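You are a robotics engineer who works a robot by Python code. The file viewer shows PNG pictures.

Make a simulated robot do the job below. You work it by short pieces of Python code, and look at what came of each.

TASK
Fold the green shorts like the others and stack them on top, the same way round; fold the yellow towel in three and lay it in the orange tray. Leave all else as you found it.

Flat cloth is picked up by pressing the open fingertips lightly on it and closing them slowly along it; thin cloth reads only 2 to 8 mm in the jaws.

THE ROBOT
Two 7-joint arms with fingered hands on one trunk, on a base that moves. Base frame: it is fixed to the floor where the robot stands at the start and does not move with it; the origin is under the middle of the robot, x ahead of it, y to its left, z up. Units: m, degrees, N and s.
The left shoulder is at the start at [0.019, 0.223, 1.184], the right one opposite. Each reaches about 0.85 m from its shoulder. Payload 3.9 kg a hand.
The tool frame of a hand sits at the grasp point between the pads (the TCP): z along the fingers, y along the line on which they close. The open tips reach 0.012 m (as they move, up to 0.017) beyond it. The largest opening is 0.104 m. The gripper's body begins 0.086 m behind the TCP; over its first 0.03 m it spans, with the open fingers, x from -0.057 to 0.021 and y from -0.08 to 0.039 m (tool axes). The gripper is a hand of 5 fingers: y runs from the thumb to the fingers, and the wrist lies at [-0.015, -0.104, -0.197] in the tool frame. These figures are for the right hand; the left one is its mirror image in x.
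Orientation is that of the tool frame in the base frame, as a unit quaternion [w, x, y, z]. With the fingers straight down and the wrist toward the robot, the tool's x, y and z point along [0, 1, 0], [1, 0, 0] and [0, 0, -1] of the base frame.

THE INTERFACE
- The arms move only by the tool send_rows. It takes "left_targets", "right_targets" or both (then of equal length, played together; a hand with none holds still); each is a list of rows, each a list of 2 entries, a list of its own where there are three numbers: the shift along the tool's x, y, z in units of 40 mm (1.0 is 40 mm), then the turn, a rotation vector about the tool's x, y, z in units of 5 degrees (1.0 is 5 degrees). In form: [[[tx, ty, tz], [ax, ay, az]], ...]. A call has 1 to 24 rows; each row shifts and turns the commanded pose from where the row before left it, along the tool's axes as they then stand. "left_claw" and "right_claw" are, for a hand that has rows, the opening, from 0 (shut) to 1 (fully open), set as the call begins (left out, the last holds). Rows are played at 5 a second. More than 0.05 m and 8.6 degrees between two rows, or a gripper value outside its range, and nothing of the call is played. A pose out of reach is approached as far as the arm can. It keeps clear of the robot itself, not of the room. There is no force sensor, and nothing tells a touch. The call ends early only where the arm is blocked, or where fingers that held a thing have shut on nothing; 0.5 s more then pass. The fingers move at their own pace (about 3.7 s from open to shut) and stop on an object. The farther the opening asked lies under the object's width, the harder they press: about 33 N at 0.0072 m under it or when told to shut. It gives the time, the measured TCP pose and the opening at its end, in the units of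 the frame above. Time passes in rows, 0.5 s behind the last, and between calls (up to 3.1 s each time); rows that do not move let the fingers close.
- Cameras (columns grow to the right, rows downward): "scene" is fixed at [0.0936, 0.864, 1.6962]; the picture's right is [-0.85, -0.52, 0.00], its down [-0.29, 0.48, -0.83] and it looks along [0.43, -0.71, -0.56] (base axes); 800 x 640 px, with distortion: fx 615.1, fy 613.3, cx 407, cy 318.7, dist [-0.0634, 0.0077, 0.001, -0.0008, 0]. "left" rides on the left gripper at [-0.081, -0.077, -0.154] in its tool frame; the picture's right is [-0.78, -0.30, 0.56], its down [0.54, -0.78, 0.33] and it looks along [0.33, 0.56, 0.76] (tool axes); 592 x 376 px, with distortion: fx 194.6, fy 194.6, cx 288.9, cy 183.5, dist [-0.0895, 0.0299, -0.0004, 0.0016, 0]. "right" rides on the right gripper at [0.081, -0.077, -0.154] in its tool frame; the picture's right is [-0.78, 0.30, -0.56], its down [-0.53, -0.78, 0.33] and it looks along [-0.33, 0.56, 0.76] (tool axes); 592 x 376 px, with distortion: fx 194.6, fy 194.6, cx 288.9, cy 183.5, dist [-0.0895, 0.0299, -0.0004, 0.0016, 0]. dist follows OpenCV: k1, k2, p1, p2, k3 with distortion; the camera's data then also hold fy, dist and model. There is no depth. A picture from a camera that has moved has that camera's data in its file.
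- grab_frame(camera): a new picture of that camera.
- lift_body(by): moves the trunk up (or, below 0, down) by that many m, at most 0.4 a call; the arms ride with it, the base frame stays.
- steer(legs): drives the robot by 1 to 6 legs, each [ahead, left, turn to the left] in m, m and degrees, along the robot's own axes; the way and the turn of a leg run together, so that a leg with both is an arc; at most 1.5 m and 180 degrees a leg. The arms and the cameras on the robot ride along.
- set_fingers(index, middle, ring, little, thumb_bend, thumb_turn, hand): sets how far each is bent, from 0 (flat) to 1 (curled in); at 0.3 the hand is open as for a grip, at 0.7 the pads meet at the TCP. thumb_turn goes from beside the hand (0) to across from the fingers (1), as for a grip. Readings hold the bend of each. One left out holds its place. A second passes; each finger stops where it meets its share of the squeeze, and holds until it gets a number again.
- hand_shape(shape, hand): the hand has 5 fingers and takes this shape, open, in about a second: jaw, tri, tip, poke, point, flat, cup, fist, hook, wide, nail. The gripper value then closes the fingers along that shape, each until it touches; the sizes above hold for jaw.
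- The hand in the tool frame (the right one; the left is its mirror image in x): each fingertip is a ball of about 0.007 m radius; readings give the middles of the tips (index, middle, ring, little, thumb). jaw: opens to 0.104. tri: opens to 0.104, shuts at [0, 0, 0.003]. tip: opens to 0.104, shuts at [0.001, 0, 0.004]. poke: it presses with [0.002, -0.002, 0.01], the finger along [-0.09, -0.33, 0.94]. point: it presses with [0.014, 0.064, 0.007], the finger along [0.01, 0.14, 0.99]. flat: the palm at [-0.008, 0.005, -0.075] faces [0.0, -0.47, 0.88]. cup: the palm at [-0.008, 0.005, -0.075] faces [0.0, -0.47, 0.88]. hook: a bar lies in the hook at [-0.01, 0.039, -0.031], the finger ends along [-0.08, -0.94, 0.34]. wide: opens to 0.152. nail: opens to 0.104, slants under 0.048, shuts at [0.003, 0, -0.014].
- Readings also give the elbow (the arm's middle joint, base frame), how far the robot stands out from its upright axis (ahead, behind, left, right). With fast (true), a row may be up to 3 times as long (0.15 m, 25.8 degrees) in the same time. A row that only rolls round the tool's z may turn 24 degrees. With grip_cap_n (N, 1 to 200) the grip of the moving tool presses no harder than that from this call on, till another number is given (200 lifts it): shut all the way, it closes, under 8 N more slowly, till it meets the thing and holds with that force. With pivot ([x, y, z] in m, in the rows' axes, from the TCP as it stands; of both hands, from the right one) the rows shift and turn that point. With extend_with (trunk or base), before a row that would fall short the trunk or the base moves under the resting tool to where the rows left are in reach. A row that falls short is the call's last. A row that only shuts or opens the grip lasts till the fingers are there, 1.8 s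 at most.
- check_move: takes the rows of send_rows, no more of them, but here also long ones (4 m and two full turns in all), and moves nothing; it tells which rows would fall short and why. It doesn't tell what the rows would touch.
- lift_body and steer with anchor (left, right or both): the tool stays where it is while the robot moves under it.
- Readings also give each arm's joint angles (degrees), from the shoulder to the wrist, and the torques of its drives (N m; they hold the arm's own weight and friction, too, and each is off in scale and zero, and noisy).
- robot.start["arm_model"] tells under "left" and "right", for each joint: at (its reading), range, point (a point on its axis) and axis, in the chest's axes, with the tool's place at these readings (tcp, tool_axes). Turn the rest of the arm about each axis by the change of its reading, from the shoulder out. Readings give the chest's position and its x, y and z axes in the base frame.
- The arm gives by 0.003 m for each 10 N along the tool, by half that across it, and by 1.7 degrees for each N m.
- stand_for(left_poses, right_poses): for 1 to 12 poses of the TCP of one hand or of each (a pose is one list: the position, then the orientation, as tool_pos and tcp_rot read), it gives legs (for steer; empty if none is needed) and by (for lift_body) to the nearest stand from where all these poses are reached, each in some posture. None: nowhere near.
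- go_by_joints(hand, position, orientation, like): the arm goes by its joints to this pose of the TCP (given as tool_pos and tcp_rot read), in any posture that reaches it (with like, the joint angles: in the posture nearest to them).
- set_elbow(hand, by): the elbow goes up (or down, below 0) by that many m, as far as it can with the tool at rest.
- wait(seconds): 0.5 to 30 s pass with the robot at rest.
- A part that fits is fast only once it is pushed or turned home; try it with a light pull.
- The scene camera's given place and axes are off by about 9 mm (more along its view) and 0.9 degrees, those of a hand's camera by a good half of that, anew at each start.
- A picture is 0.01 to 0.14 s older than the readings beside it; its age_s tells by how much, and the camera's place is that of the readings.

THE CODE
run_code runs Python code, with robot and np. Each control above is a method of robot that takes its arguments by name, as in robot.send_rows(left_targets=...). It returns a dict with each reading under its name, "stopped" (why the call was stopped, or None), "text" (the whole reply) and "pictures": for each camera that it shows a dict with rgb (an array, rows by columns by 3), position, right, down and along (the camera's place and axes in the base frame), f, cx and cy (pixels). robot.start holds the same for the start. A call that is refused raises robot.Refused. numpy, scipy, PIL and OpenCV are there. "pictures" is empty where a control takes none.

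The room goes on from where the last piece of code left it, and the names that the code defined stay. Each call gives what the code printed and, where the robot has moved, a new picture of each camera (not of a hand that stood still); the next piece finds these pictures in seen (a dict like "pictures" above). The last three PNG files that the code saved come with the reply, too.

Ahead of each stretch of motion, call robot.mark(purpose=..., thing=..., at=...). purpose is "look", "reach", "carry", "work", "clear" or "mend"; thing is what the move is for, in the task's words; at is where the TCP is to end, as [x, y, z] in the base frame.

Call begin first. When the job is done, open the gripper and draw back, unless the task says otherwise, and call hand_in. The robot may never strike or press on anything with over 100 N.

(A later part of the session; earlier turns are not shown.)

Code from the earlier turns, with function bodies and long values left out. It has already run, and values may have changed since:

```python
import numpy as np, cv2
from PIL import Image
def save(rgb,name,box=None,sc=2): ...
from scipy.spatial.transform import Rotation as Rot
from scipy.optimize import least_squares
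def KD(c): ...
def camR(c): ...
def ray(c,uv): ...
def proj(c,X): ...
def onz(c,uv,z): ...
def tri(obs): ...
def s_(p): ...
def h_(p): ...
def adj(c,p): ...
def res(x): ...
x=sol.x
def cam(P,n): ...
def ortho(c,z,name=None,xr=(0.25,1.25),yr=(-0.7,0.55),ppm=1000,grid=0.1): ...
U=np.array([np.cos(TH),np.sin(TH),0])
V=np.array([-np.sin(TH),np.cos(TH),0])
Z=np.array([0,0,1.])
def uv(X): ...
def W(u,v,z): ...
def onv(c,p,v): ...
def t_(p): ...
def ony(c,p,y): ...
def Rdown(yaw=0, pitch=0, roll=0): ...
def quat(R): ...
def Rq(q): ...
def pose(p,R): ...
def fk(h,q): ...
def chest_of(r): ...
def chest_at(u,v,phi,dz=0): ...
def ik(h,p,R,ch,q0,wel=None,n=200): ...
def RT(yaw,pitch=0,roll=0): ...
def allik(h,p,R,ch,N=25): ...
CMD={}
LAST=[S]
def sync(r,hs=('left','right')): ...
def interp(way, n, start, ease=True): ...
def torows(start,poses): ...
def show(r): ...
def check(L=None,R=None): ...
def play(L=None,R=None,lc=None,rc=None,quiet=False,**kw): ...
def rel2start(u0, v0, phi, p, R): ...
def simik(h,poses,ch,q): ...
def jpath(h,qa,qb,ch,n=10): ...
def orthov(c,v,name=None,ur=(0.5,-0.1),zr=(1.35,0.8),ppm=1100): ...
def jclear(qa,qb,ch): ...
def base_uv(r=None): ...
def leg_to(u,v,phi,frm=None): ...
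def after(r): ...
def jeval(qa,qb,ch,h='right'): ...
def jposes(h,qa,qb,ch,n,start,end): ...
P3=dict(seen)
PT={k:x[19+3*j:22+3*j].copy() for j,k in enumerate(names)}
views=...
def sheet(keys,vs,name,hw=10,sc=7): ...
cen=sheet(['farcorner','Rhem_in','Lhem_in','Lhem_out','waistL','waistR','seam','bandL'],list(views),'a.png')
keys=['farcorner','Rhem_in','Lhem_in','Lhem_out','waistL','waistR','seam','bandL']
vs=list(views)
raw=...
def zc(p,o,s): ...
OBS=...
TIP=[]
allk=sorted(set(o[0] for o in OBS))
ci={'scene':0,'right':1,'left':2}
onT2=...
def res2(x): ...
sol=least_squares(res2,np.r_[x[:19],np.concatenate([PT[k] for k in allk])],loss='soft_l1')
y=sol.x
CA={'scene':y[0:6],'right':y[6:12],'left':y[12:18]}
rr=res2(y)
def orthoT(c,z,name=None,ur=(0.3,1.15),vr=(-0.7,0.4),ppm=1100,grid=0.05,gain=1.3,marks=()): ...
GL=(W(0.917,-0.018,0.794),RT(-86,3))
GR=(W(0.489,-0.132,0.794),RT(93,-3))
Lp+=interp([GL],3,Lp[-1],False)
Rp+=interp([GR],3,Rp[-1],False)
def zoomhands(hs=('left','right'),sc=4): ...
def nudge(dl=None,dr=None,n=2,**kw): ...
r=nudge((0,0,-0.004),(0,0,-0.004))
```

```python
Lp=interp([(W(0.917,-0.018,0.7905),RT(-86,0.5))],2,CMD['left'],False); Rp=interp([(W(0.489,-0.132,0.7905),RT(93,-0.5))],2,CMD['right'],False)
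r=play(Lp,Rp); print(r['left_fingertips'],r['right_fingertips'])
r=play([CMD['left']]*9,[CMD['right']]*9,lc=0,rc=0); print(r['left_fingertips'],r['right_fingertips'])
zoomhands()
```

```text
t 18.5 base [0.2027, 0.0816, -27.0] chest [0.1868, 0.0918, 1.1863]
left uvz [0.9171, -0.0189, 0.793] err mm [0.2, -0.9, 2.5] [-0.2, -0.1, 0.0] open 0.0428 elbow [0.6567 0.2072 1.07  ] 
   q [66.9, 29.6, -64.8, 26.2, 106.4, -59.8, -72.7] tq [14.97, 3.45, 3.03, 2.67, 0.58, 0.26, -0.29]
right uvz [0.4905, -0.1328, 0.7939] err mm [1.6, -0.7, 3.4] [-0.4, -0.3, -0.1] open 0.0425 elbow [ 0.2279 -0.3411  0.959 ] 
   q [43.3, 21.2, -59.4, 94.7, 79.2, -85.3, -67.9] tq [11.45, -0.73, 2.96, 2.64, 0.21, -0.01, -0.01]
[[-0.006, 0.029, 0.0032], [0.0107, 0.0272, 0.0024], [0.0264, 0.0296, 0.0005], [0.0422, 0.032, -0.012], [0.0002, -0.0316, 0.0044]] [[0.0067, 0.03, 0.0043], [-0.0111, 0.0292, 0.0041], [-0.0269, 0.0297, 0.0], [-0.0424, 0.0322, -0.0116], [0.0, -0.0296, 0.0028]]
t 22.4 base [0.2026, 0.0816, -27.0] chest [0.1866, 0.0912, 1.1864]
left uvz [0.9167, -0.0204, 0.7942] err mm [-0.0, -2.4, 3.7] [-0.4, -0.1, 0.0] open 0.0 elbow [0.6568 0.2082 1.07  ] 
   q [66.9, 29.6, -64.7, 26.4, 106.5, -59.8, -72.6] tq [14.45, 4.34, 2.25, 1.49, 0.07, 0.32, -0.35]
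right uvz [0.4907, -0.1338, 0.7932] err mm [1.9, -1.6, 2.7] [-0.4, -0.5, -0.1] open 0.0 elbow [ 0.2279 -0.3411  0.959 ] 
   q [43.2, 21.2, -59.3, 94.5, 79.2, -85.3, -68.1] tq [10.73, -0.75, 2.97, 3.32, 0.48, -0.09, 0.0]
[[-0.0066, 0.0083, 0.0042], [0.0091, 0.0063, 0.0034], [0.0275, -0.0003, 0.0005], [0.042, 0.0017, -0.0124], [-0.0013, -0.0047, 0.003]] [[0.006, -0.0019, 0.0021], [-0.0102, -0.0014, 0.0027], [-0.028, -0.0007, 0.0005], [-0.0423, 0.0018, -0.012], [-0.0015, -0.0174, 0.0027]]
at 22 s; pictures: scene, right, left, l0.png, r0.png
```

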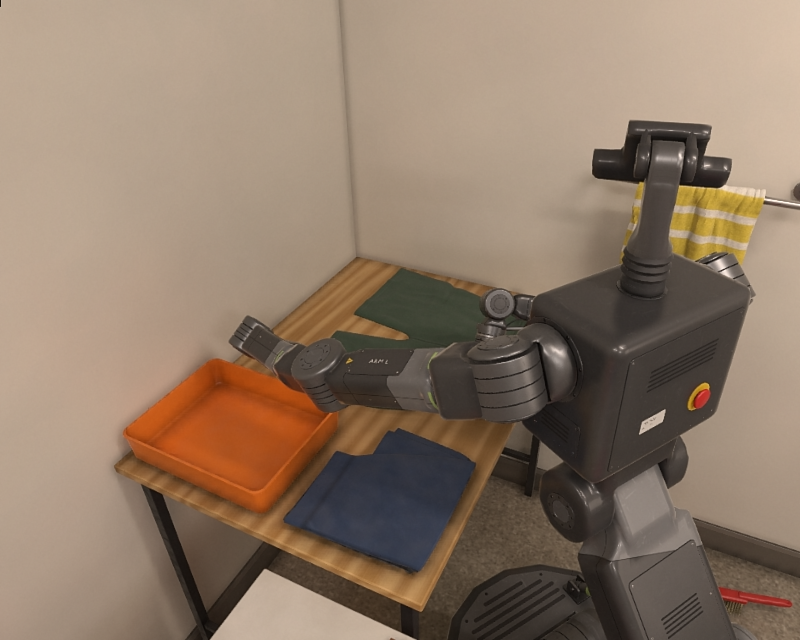

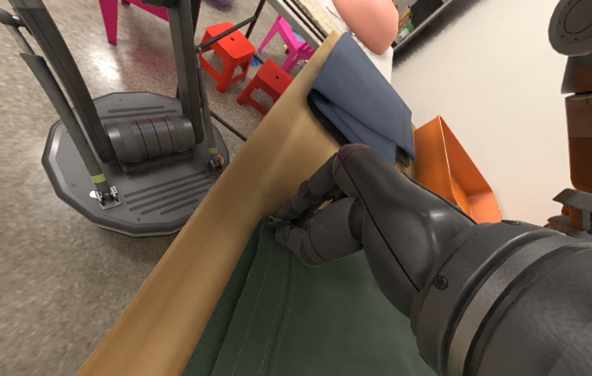

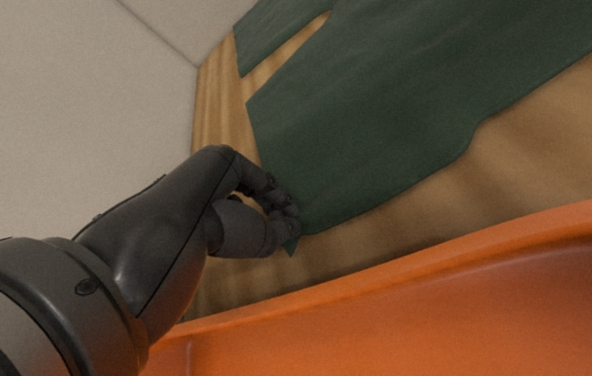

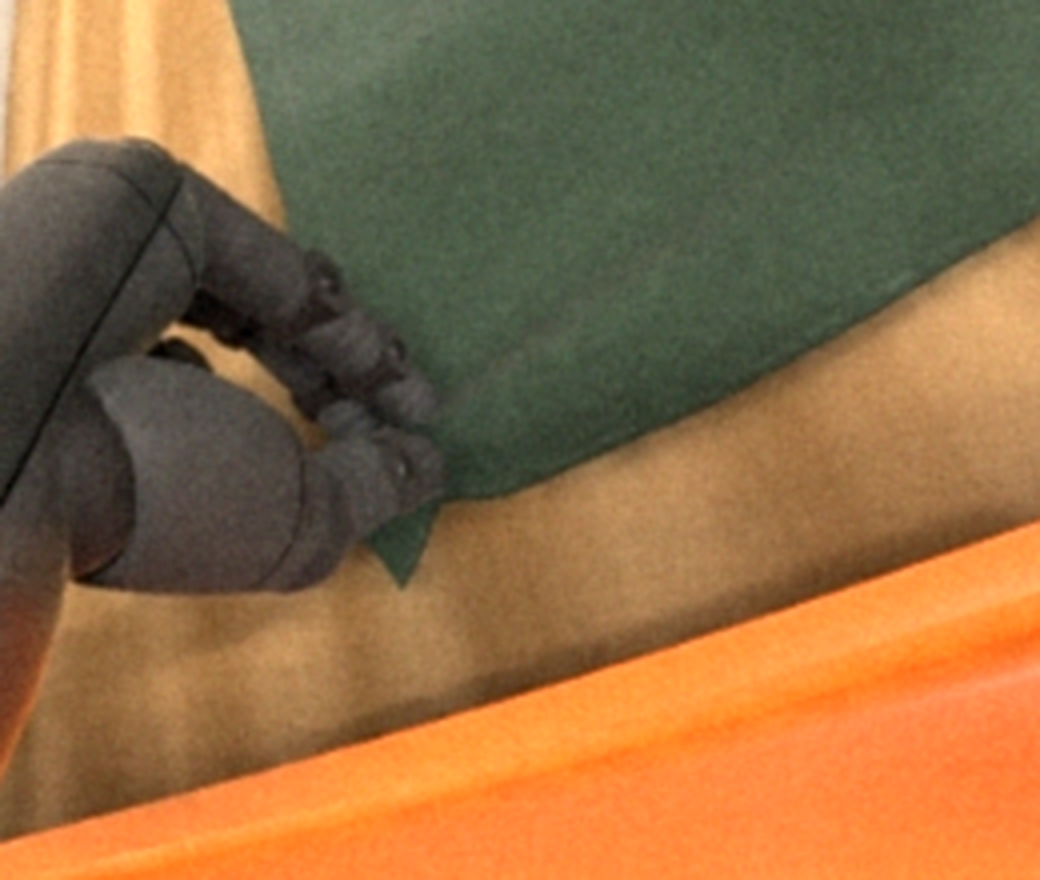

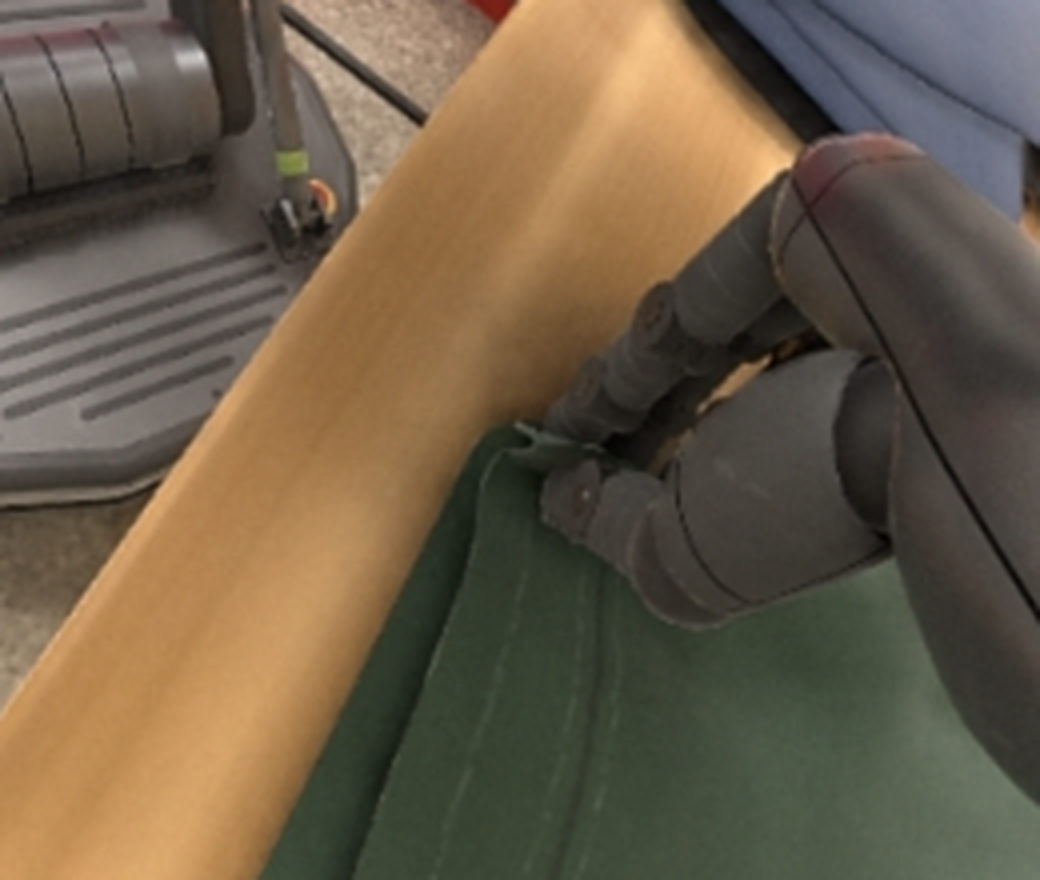

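```python
robot.mark(purpose='work',thing='green shorts',at=list(W(0.83,0.12,0.97)))
Lp=interp([(W(0.91,-0.022,0.865),RT(-86,0))],6,CMD['left']); Rp=interp([(W(0.485,-0.128,0.835),RT(93,0))],6,CMD['right'])
r=play(Lp,Rp); print(r['left_fingertips'],r['right_fingertips'])
zoomhands()
```

```text
t 24.1 base [0.2026, 0.0816, -27.0] chest [0.1883, 0.0912, 1.1865]
left uvz [0.9093, -0.0224, 0.864] err mm [-0.6, -0.5, -1.0] [-0.1, 0.2, 0.0] open 0.0 elbow [0.6669 0.2533 1.101 ] 
   q [71.8, 38.6, -70.4, 45.1, 105.2, -60.9, -57.7] tq [17.9, 4.22, 5.42, 2.09, 0.69, 0.54, -0.2]
right uvz [0.4859, -0.1288, 0.8338] err mm [1.0, -0.7, -1.2] [-0.4, 0.1, -0.0] open 0.0 elbow [ 0.2322 -0.3486  0.9691] 
   q [45.5, 21.8, -57.6, 99.6, 82.0, -88.6, -62.7] tq [13.99, -2.33, 4.69, 3.96, 0.8, 0.15, 0.04]
[[-0.0056, 0.0078, 0.0052], [0.0091, 0.0063, 0.0034], [0.0275, -0.0003, 0.0005], [0.042, 0.0017, -0.0124], [-0.0013, -0.0047, 0.003]] [[0.0063, -0.0019, 0.003], [-0.0113, 0.0001, 0.0037], [-0.028, -0.0007, 0.0005], [-0.0423, 0.0018, -0.012], [-0.0001, -0.0163, 0.0011]]
at 24 s; pictures: scene, right, left, l0.png, r0.png
```

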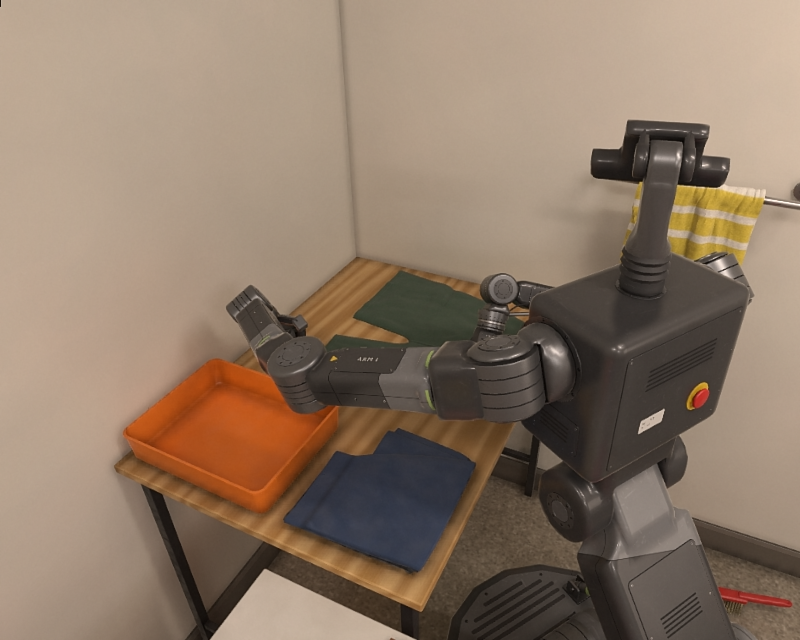

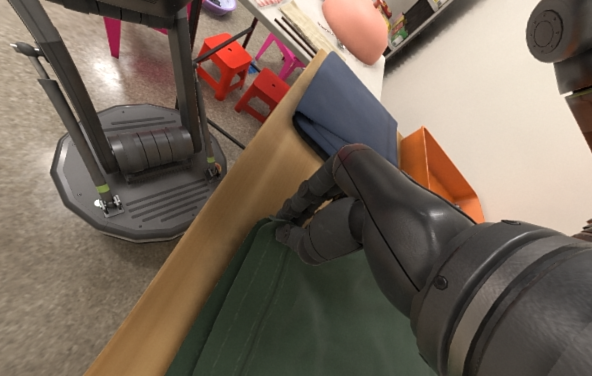

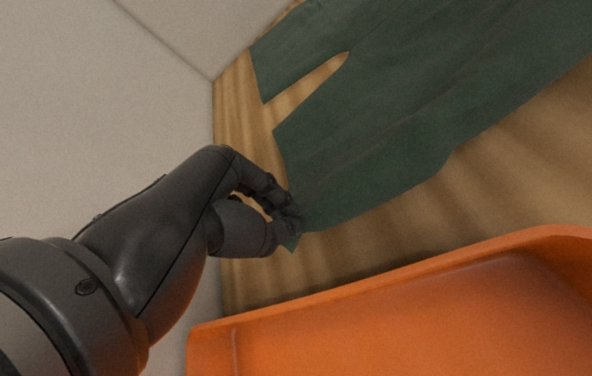

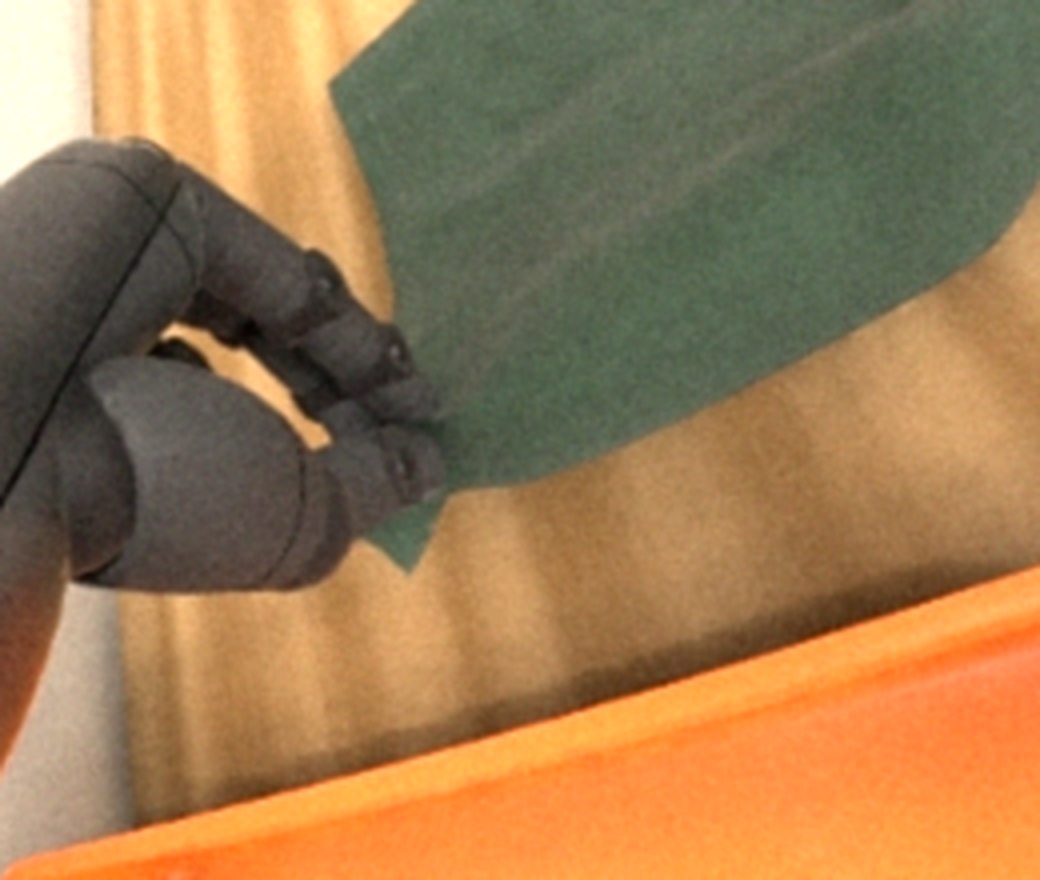

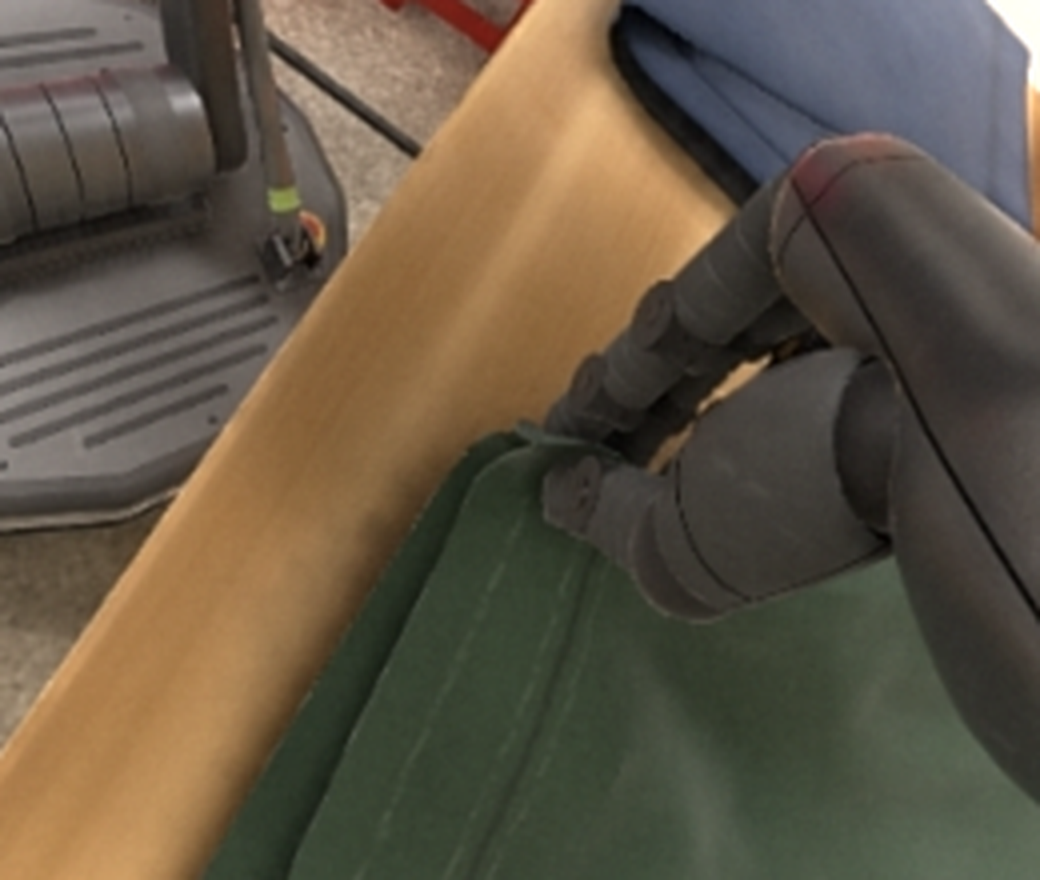

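```python
Lp=interp([(W(0.885,0.005,0.925),RT(-86,0)),(W(0.855,0.06,0.96),RT(-86,0))],12,CMD['left']); Rp=interp([(W(0.46,-0.09,0.86),RT(95,0)),(W(0.43,-0.025,0.878),RT(98,0))],12,CMD['right'])
print([round(float(np.linalg.norm(a[0]-b[0])),3) for a,b in zip(Lp,Rp)])
if check(Lp,Rp): r=play(Lp,Rp)
def fresh(n): return adj(robot.grab_frame(camera=n)['pictures'][n],CA[n])
def maps(ns=('scene','left','right'),z=0.785,**kw):
    kw.setdefault('ur',(0.3,1.1)); kw.setdefault('vr',(-0.68,0.38))
    for n in ns: orthoT(fresh(n),z,'m_'+n+'.png',**kw)
maps()
```

```text
[0.439, 0.44, 0.44, 0.441, 0.442, 0.442, 0.442, 0.442, 0.441, 0.441, 0.441, 0.441]
every row is in reach
t 27.9 base [0.2026, 0.0816, -27.0] chest [0.1879, 0.0924, 1.1862]
left uvz [0.8547, 0.0597, 0.9592] err mm [-0.3, -0.4, -0.8] [-0.1, 0.2, 0.1] open 0.0 elbow [0.6441 0.3756 1.143 ] 
   q [75.1, 61.6, -69.8, 77.8, 105.4, -64.9, -42.7] tq [14.28, 3.52, 7.69, 1.02, 0.6, 0.65, -0.25]
right uvz [0.4295, -0.0262, 0.8755] err mm [-0.3, -1.2, -2.5] [-0.5, -0.1, -0.0] open 0.0 elbow [ 0.2545 -0.3189  0.956 ] 
   q [44.5, 15.3, -63.2, 115.9, 77.8, -90.4, -44.8] tq [11.92, -2.79, 4.18, 4.0, 0.76, 0.43, 0.02]
at 28 s; pictures: scene, right, left, m_scene.png, m_left.png, m_right.png
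```

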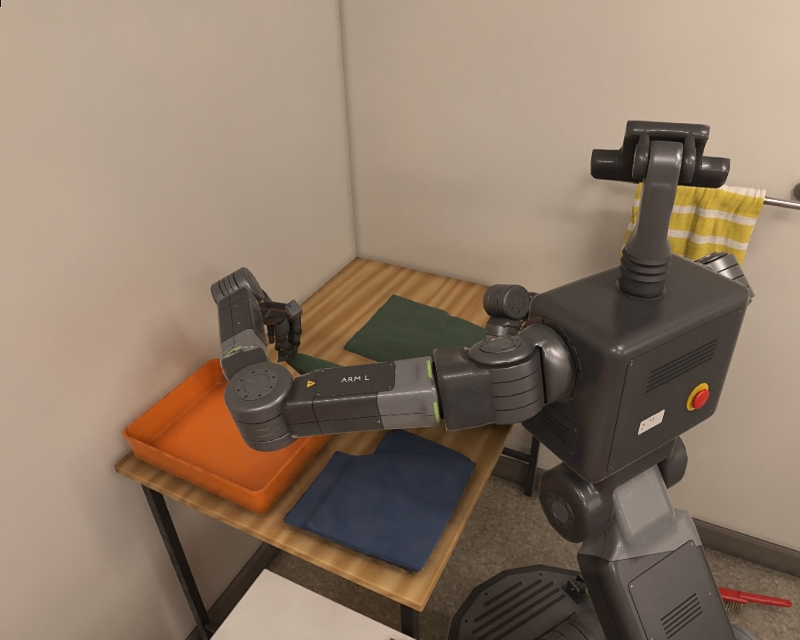

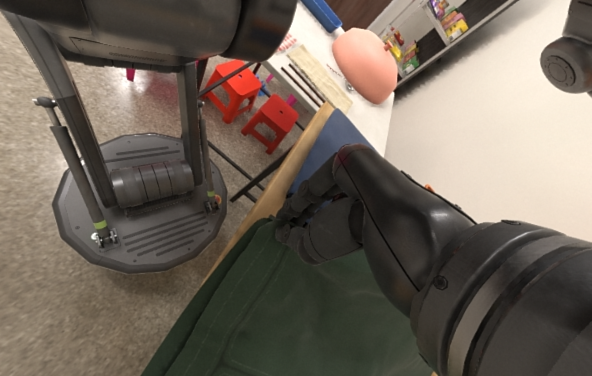

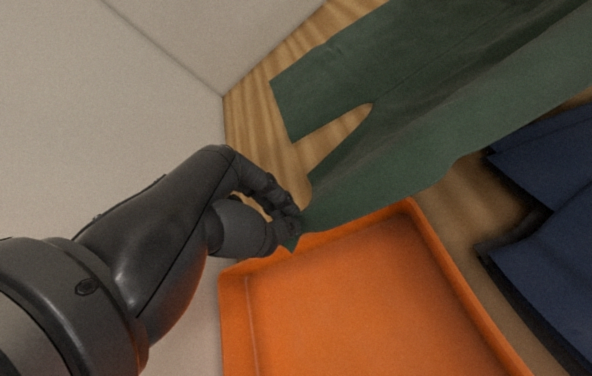

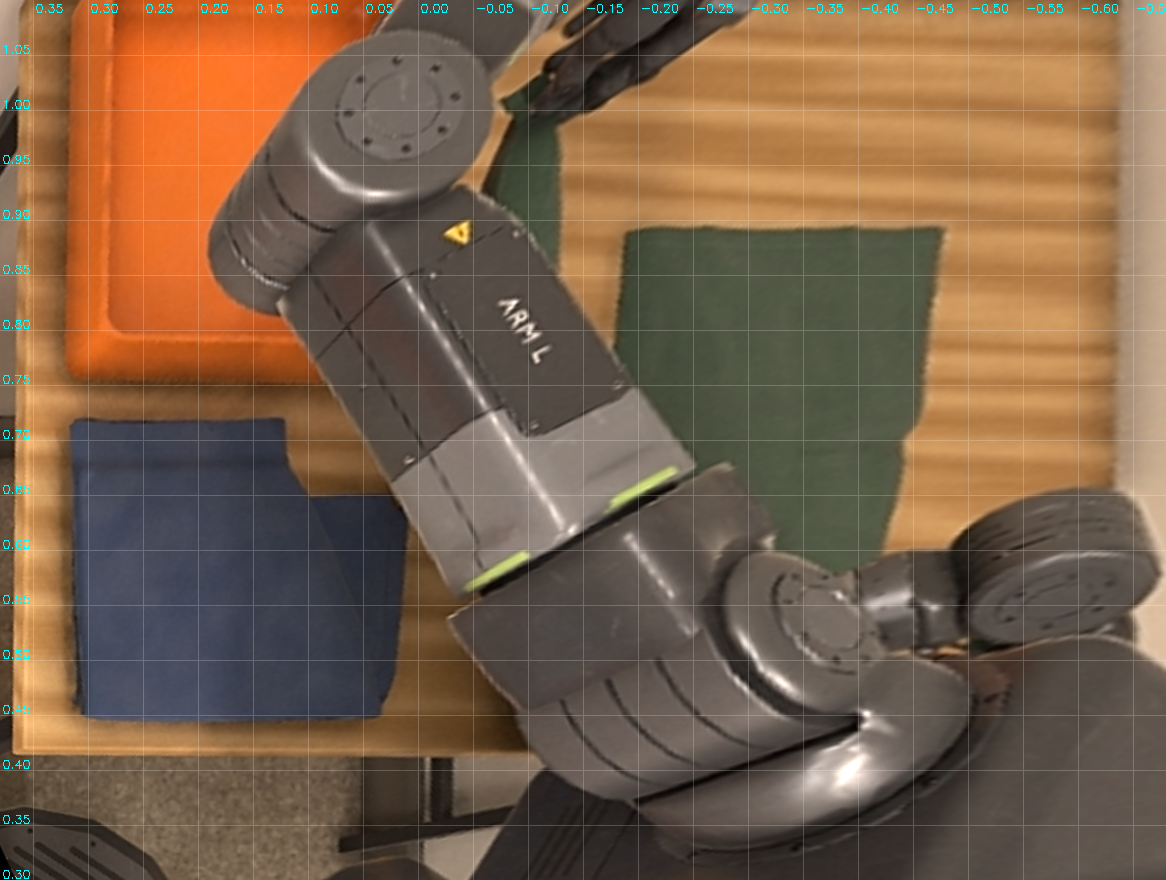

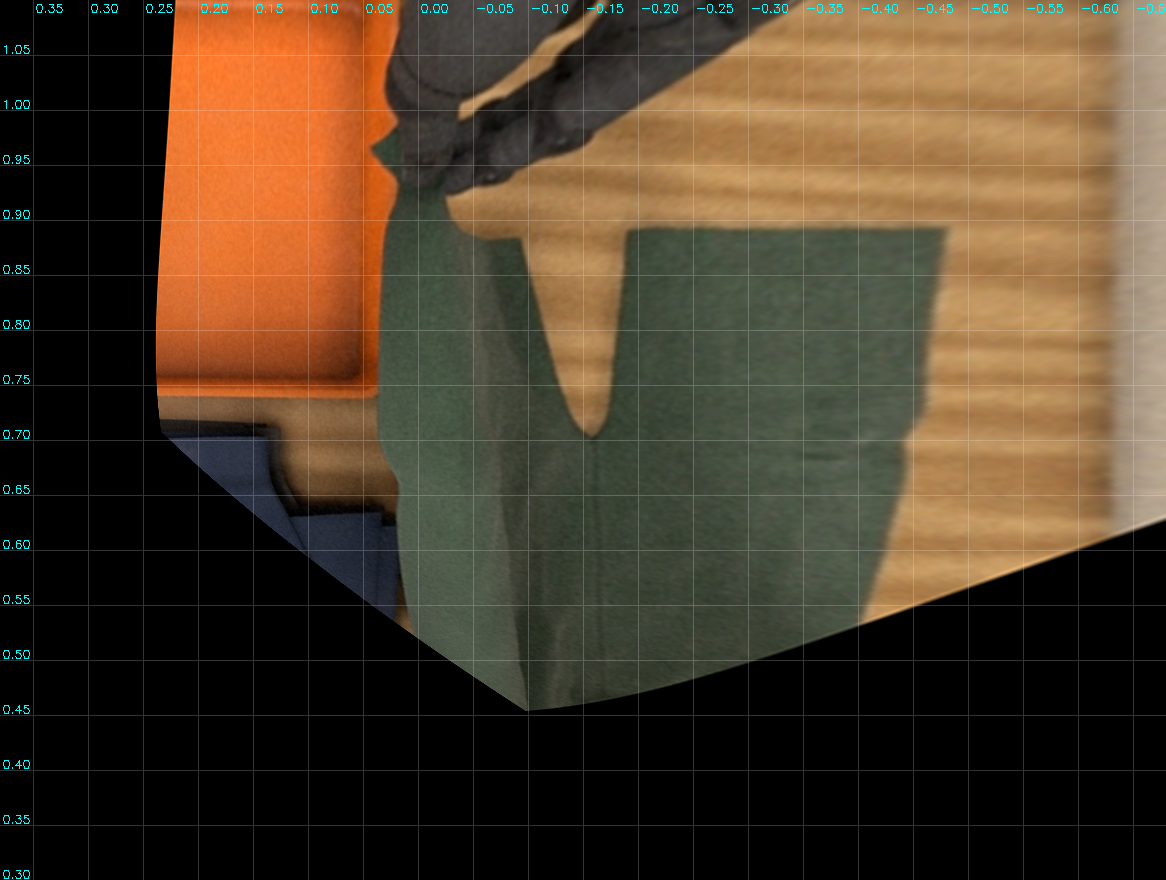

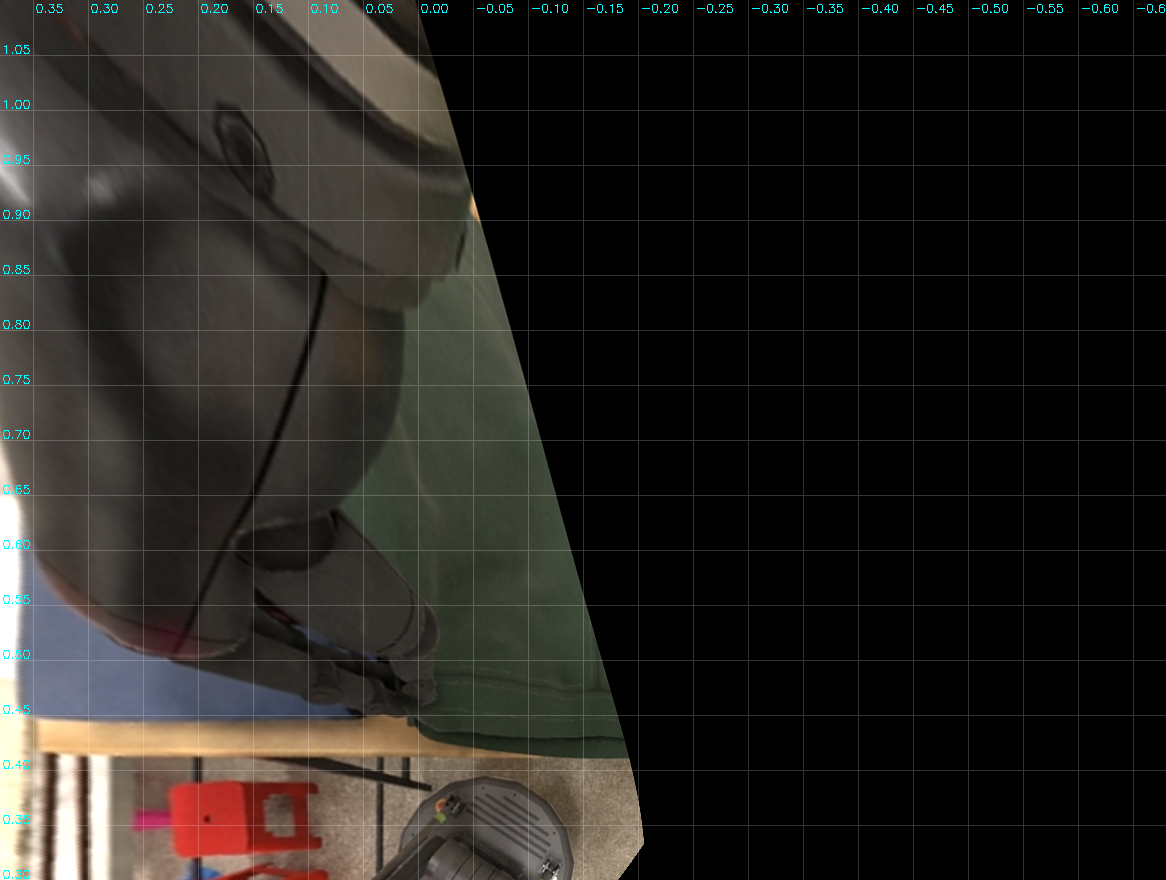

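```python
Lp=interp([(W(0.815,0.10,0.985),RT(-86,0))],8,CMD['left']); Rp=interp([(W(0.39,0.022,0.89),RT(100,0))],8,CMD['right'])
print([round(float(np.linalg.norm(a[0]-b[0])),3) for a,b in zip(Lp,Rp)])
if check(Lp,Rp): r=play(Lp,Rp)
maps()
```

```text
[0.441, 0.441, 0.442, 0.442, 0.442, 0.442, 0.442, 0.442]
every row is in reach
t 30.5 base [0.2026, 0.0816, -27.0] chest [0.1875, 0.0929, 1.1862]
left uvz [0.8146, 0.1006, 0.9844] err mm [-0.5, 0.6, -0.6] [-0.1, 0.2, 0.1] open 0.0 elbow [0.6155 0.426  1.156 ] 
   q [73.9, 72.0, -67.6, 90.9, 107.0, -65.5, -38.8] tq [11.98, 4.14, 8.28, 0.32, 0.55, 0.64, -0.28]
right uvz [0.3891, 0.0208, 0.8878] err mm [-0.7, -1.3, -2.2] [-0.2, -0.3, 0.1] open 0.0 elbow [ 0.2628 -0.2986  0.947 ] 
   q [43.1, 11.5, -67.7, 123.4, 74.0, -90.9, -36.1] tq [10.93, -4.58, 3.79, 3.94, 0.78, 0.5, 0.08]
at 31 s; pictures: scene, right, left, m_scene.png, m_left.png, m_right.png
```

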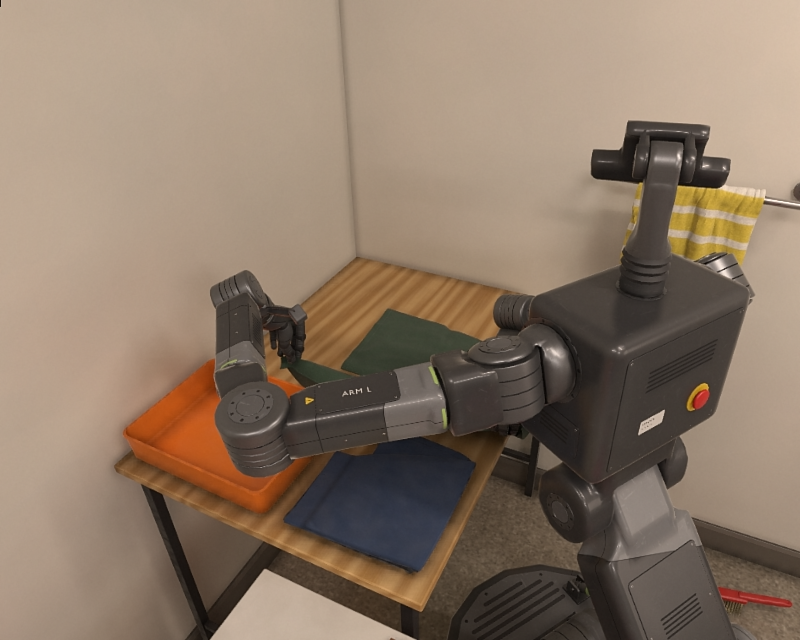

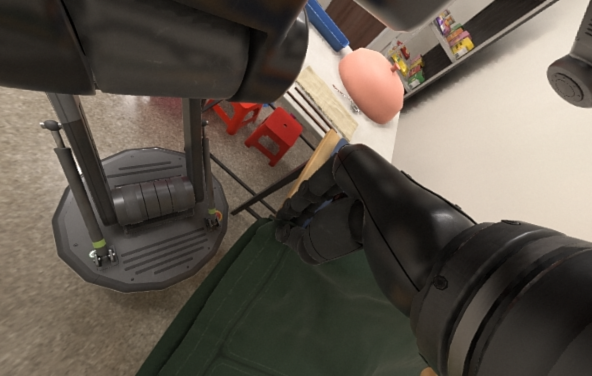

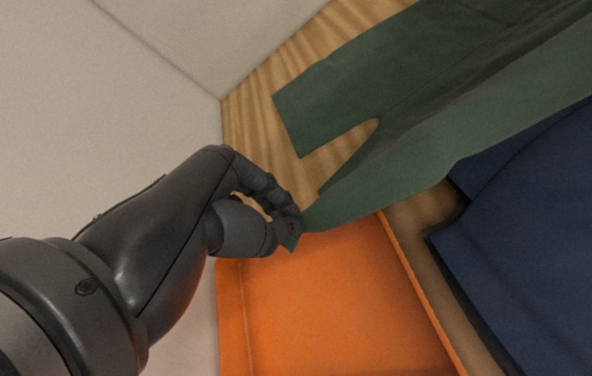

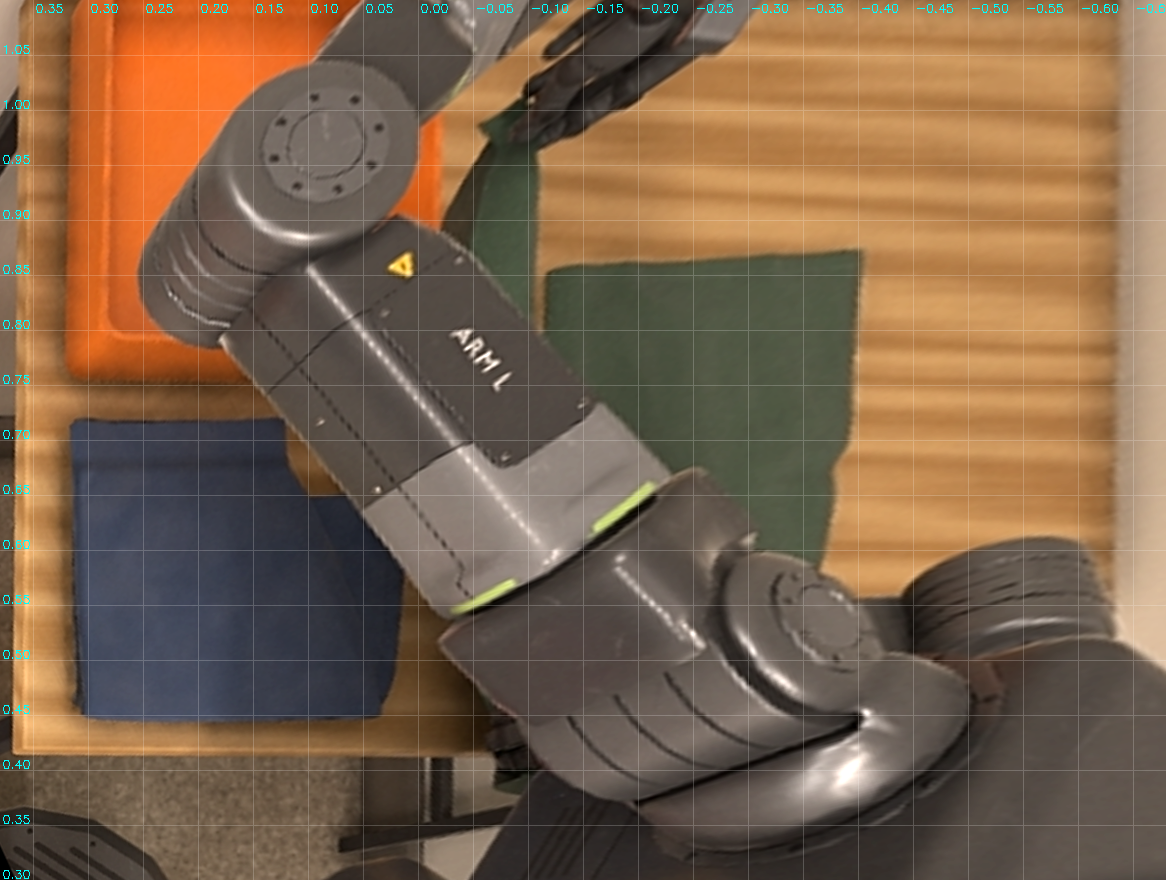

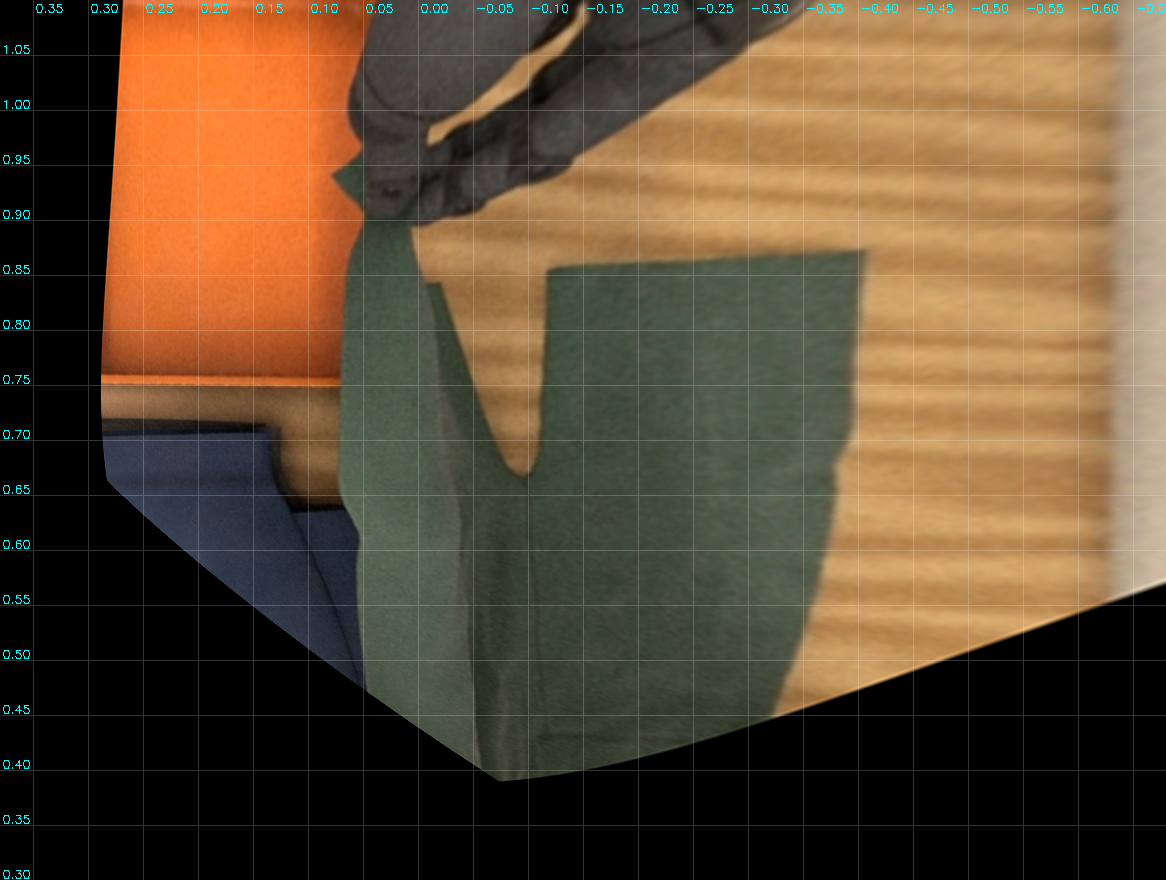

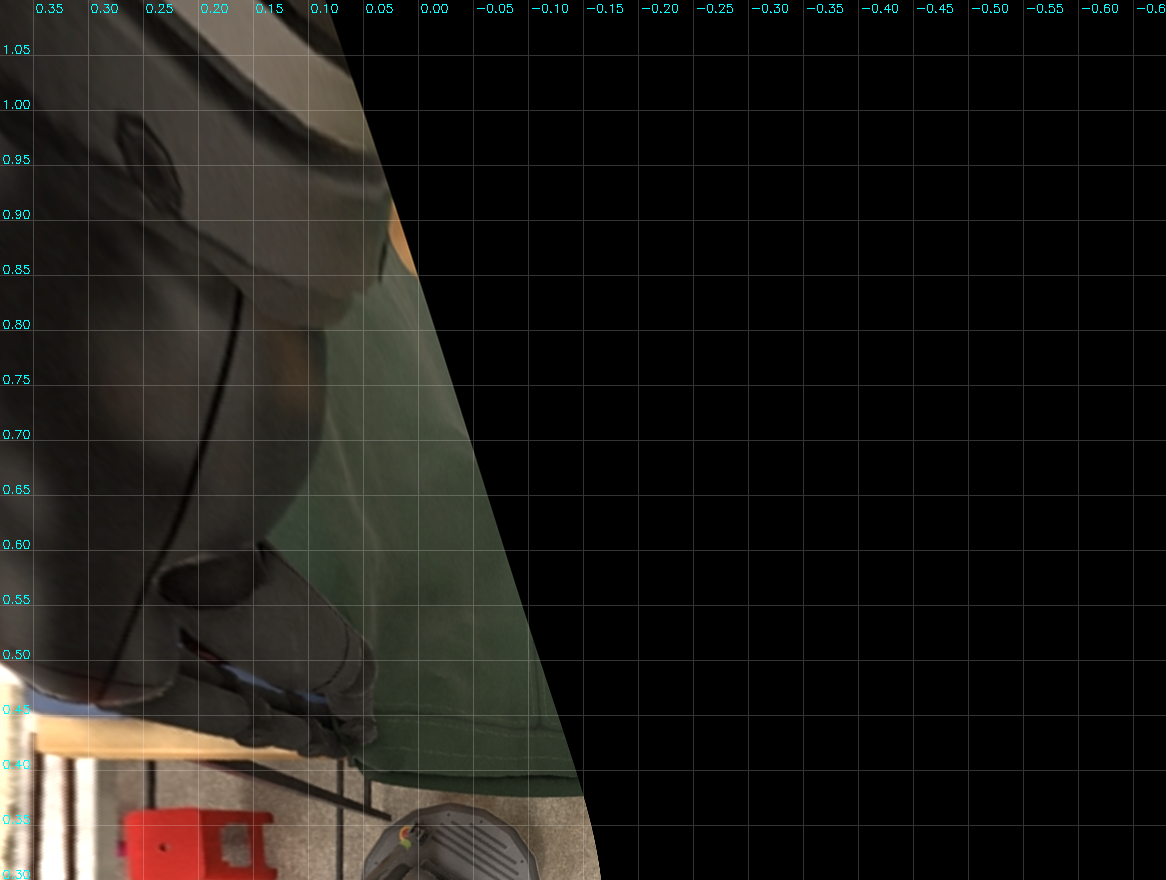

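```python
def CF(J,ang):
    a=np.radians(ang)
    return lambda s,t,h: W(J[0]+s*np.cos(a)-t*np.sin(a),J[1]+s*np.sin(a)+t*np.cos(a),0.785+h)
F1=CF((0.435,-0.11),3.4); SB=(0.21,-0.05,-38); SA=base_uv()
def ride(p,R,a,b):
    Rz=Rot.from_euler('z',b[2]-a[2],degrees=True).as_matrix()
    return Rz@(p-W(a[0],a[1],0))+W(b[0],b[1],0),Rz@R
sh,sw=0.390,-0.036
LB=(F1(sh,-0.08,0.255),RT(-84,6)); RB=(F1(sw,-0.062,0.15),RT(93,5))
LA=ride(*LB,SB,SA); RA=ride(*RB,SB,SA); print(uv(LA[0]),uv(RA[0]))
Lp=interp([LA],7,CMD['left']); Rp=interp([RA],7,CMD['right'])
chA=chest_of(LAST[0]); chB=chest_at(*SB)
ql=simik('left',Lp,chA,LAST[0]['left_joint angles']); qr=simik('right',Rp,chA,LAST[0]['right_joint angles'])
LC=interp([(F1(sh,-0.17,0.195),RT(-79,11)),(F1(sh,-0.235,0.11),RT(-74,16)),(F1(sh,-0.262,0.035),RT(-72,18))],14,LB)
RC=interp([(F1(sw,-0.102,0.12),RT(91,10)),(F1(sw,-0.135,0.07),RT(89,16)),(F1(sw,-0.15,0.03),RT(88,20))],14,RB)
simik('left',LC,chB,ql); simik('right',RC,chB,qr)
if check(Lp,Rp):
    robot.mark(purpose='work',thing='green shorts',at=list(LC[-1][0]))
    r=play(Lp,Rp)
```

```text
[ 0.8369 -0.0067  1.04  ] [ 0.4126 -0.0489  0.935 ]
left 0 [ 75.  70. -68.  91. 106. -65. -37.] 0.0 0.0 elbow [0.6238 0.4217 1.1539] wrist [0.8234 0.1962 1.1869]
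left 3 [ 79.  64. -67.  88. 102. -64. -29.] 0.0 0.0 elbow [0.643  0.3898 1.1544] wrist [0.8264 0.1546 1.2078]
left 6 [ 82.  58. -67.  85.  99. -63. -23.] 0.0 0.0 elbow [0.6574 0.3592 1.1579] wrist [0.8285 0.1184 1.2253]
right 0 [ 43.  13. -66. 123.  76. -91. -37.] 0.0 0.0 elbow [ 0.263  -0.3013  0.95  ] wrist [ 0.4252 -0.0877  1.0911]
right 3 [ 45.  17. -59. 123.  83. -92. -40.] 0.0 0.0 elbow [ 0.2537 -0.3237  0.9613] wrist [ 0.4353 -0.1306  1.1081]
right 6 [ 46.  20. -54. 122.  89. -93. -43.] 0.0 0.0 elbow [ 0.2462 -0.3403  0.9714] wrist [ 0.4437 -0.1671  1.1224]
left 0 [ 81.  57. -68.  84.  98. -61. -23.] 0.0 0.0 elbow [0.6777 0.2037 1.1548] wrist [ 0.83  -0.051  1.216]
left 3 [ 78.  51. -69.  81.  93. -53. -19.] 0.0 0.0 elbow [0.683  0.1733 1.1387] wrist [ 0.8254 -0.0914  1.1773]
left 6 [ 74.  44. -72.  76.  87. -43. -15.] 0.0 0.0 elbow [0.683  0.1362 1.1127] wrist [ 0.818  -0.1351  1.118 ]
left 9 [ 68.  37. -73.  68.  82. -33. -13.] 0.0 0.0 elbow [0.6746 0.0989 1.0808] wrist [ 0.8096 -0.1705  1.0488]
left 12 [ 64.  31. -73.  59.  83. -26. -18.] 0.0 0.0 elbow [0.6612 0.0716 1.0525] wrist [ 0.8056 -0.1873  0.9896]
left 13 [ 63.  29. -72.  56.  85. -24. -21.] 0.0 0.0 elbow [0.6567 0.0637 1.0454] wrist [ 0.8046 -0.1913  0.9753]
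right 0 [ 46.  20. -54. 121.  90. -93. -44.] 0.0 0.0 elbow [ 0.2077 -0.4543  0.9678] wrist [ 0.4239 -0.3027  1.1165]
right 3 [ 43.  24. -52. 118.  92. -91. -51.] 0.0 0.0 elbow [ 0.1792 -0.4615  0.9615] wrist [ 0.423  -0.337   1.0915]
right 6 [ 38.  28. -49. 113.  94. -89. -60.] 0.0 0.0 elbow [ 0.1494 -0.4633  0.9533] wrist [ 0.4212 -0.3735  1.0527]
right 9 [ 34.  30. -48. 107.  96. -88. -69.] 0.0 0.0 elbow [ 0.1281 -0.4602  0.9459] wrist [ 0.4192 -0.4051  1.0098]
right 12 [ 32.  30. -47. 101.  97. -87. -77.] 0.0 0.0 elbow [ 0.1181 -0.4545  0.9394] wrist [ 0.4176 -0.4236  0.9735]
right 13 [ 31.  30. -47.  99.  98. -87. -78.] 0.0 0.0 elbow [ 0.1164 -0.4531  0.9379] wrist [ 0.4172 -0.428   0.9646]
every row is in reach
t 32.8 base [0.2026, 0.0816, -27.0] chest [0.1877, 0.0918, 1.186]
left uvz [0.8368, -0.0061, 1.0398] err mm [-0.2, 0.7, -0.2] [0.1, -0.0, 0.2] open 0.0 elbow [0.6533 0.3585 1.162 ] 
   q [82.3, 58.7, -68.4, 85.2, 99.6, -62.8, -23.1] tq [14.24, 2.9, 8.42, 1.25, 0.58, 0.96, -0.24]
right uvz [0.4117, -0.0498, 0.9332] err mm [-0.8, -0.9, -1.8] [-0.2, -0.3, 0.4] open 0.0 elbow [ 0.2451 -0.341   0.968 ] 
   q [46.1, 19.1, -54.4, 121.7, 88.6, -93.5, -42.5] tq [13.13, -2.52, 4.2, 2.87, 0.59, 0.49, 0.16]
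at 33 s; pictures: scene, right, left
```

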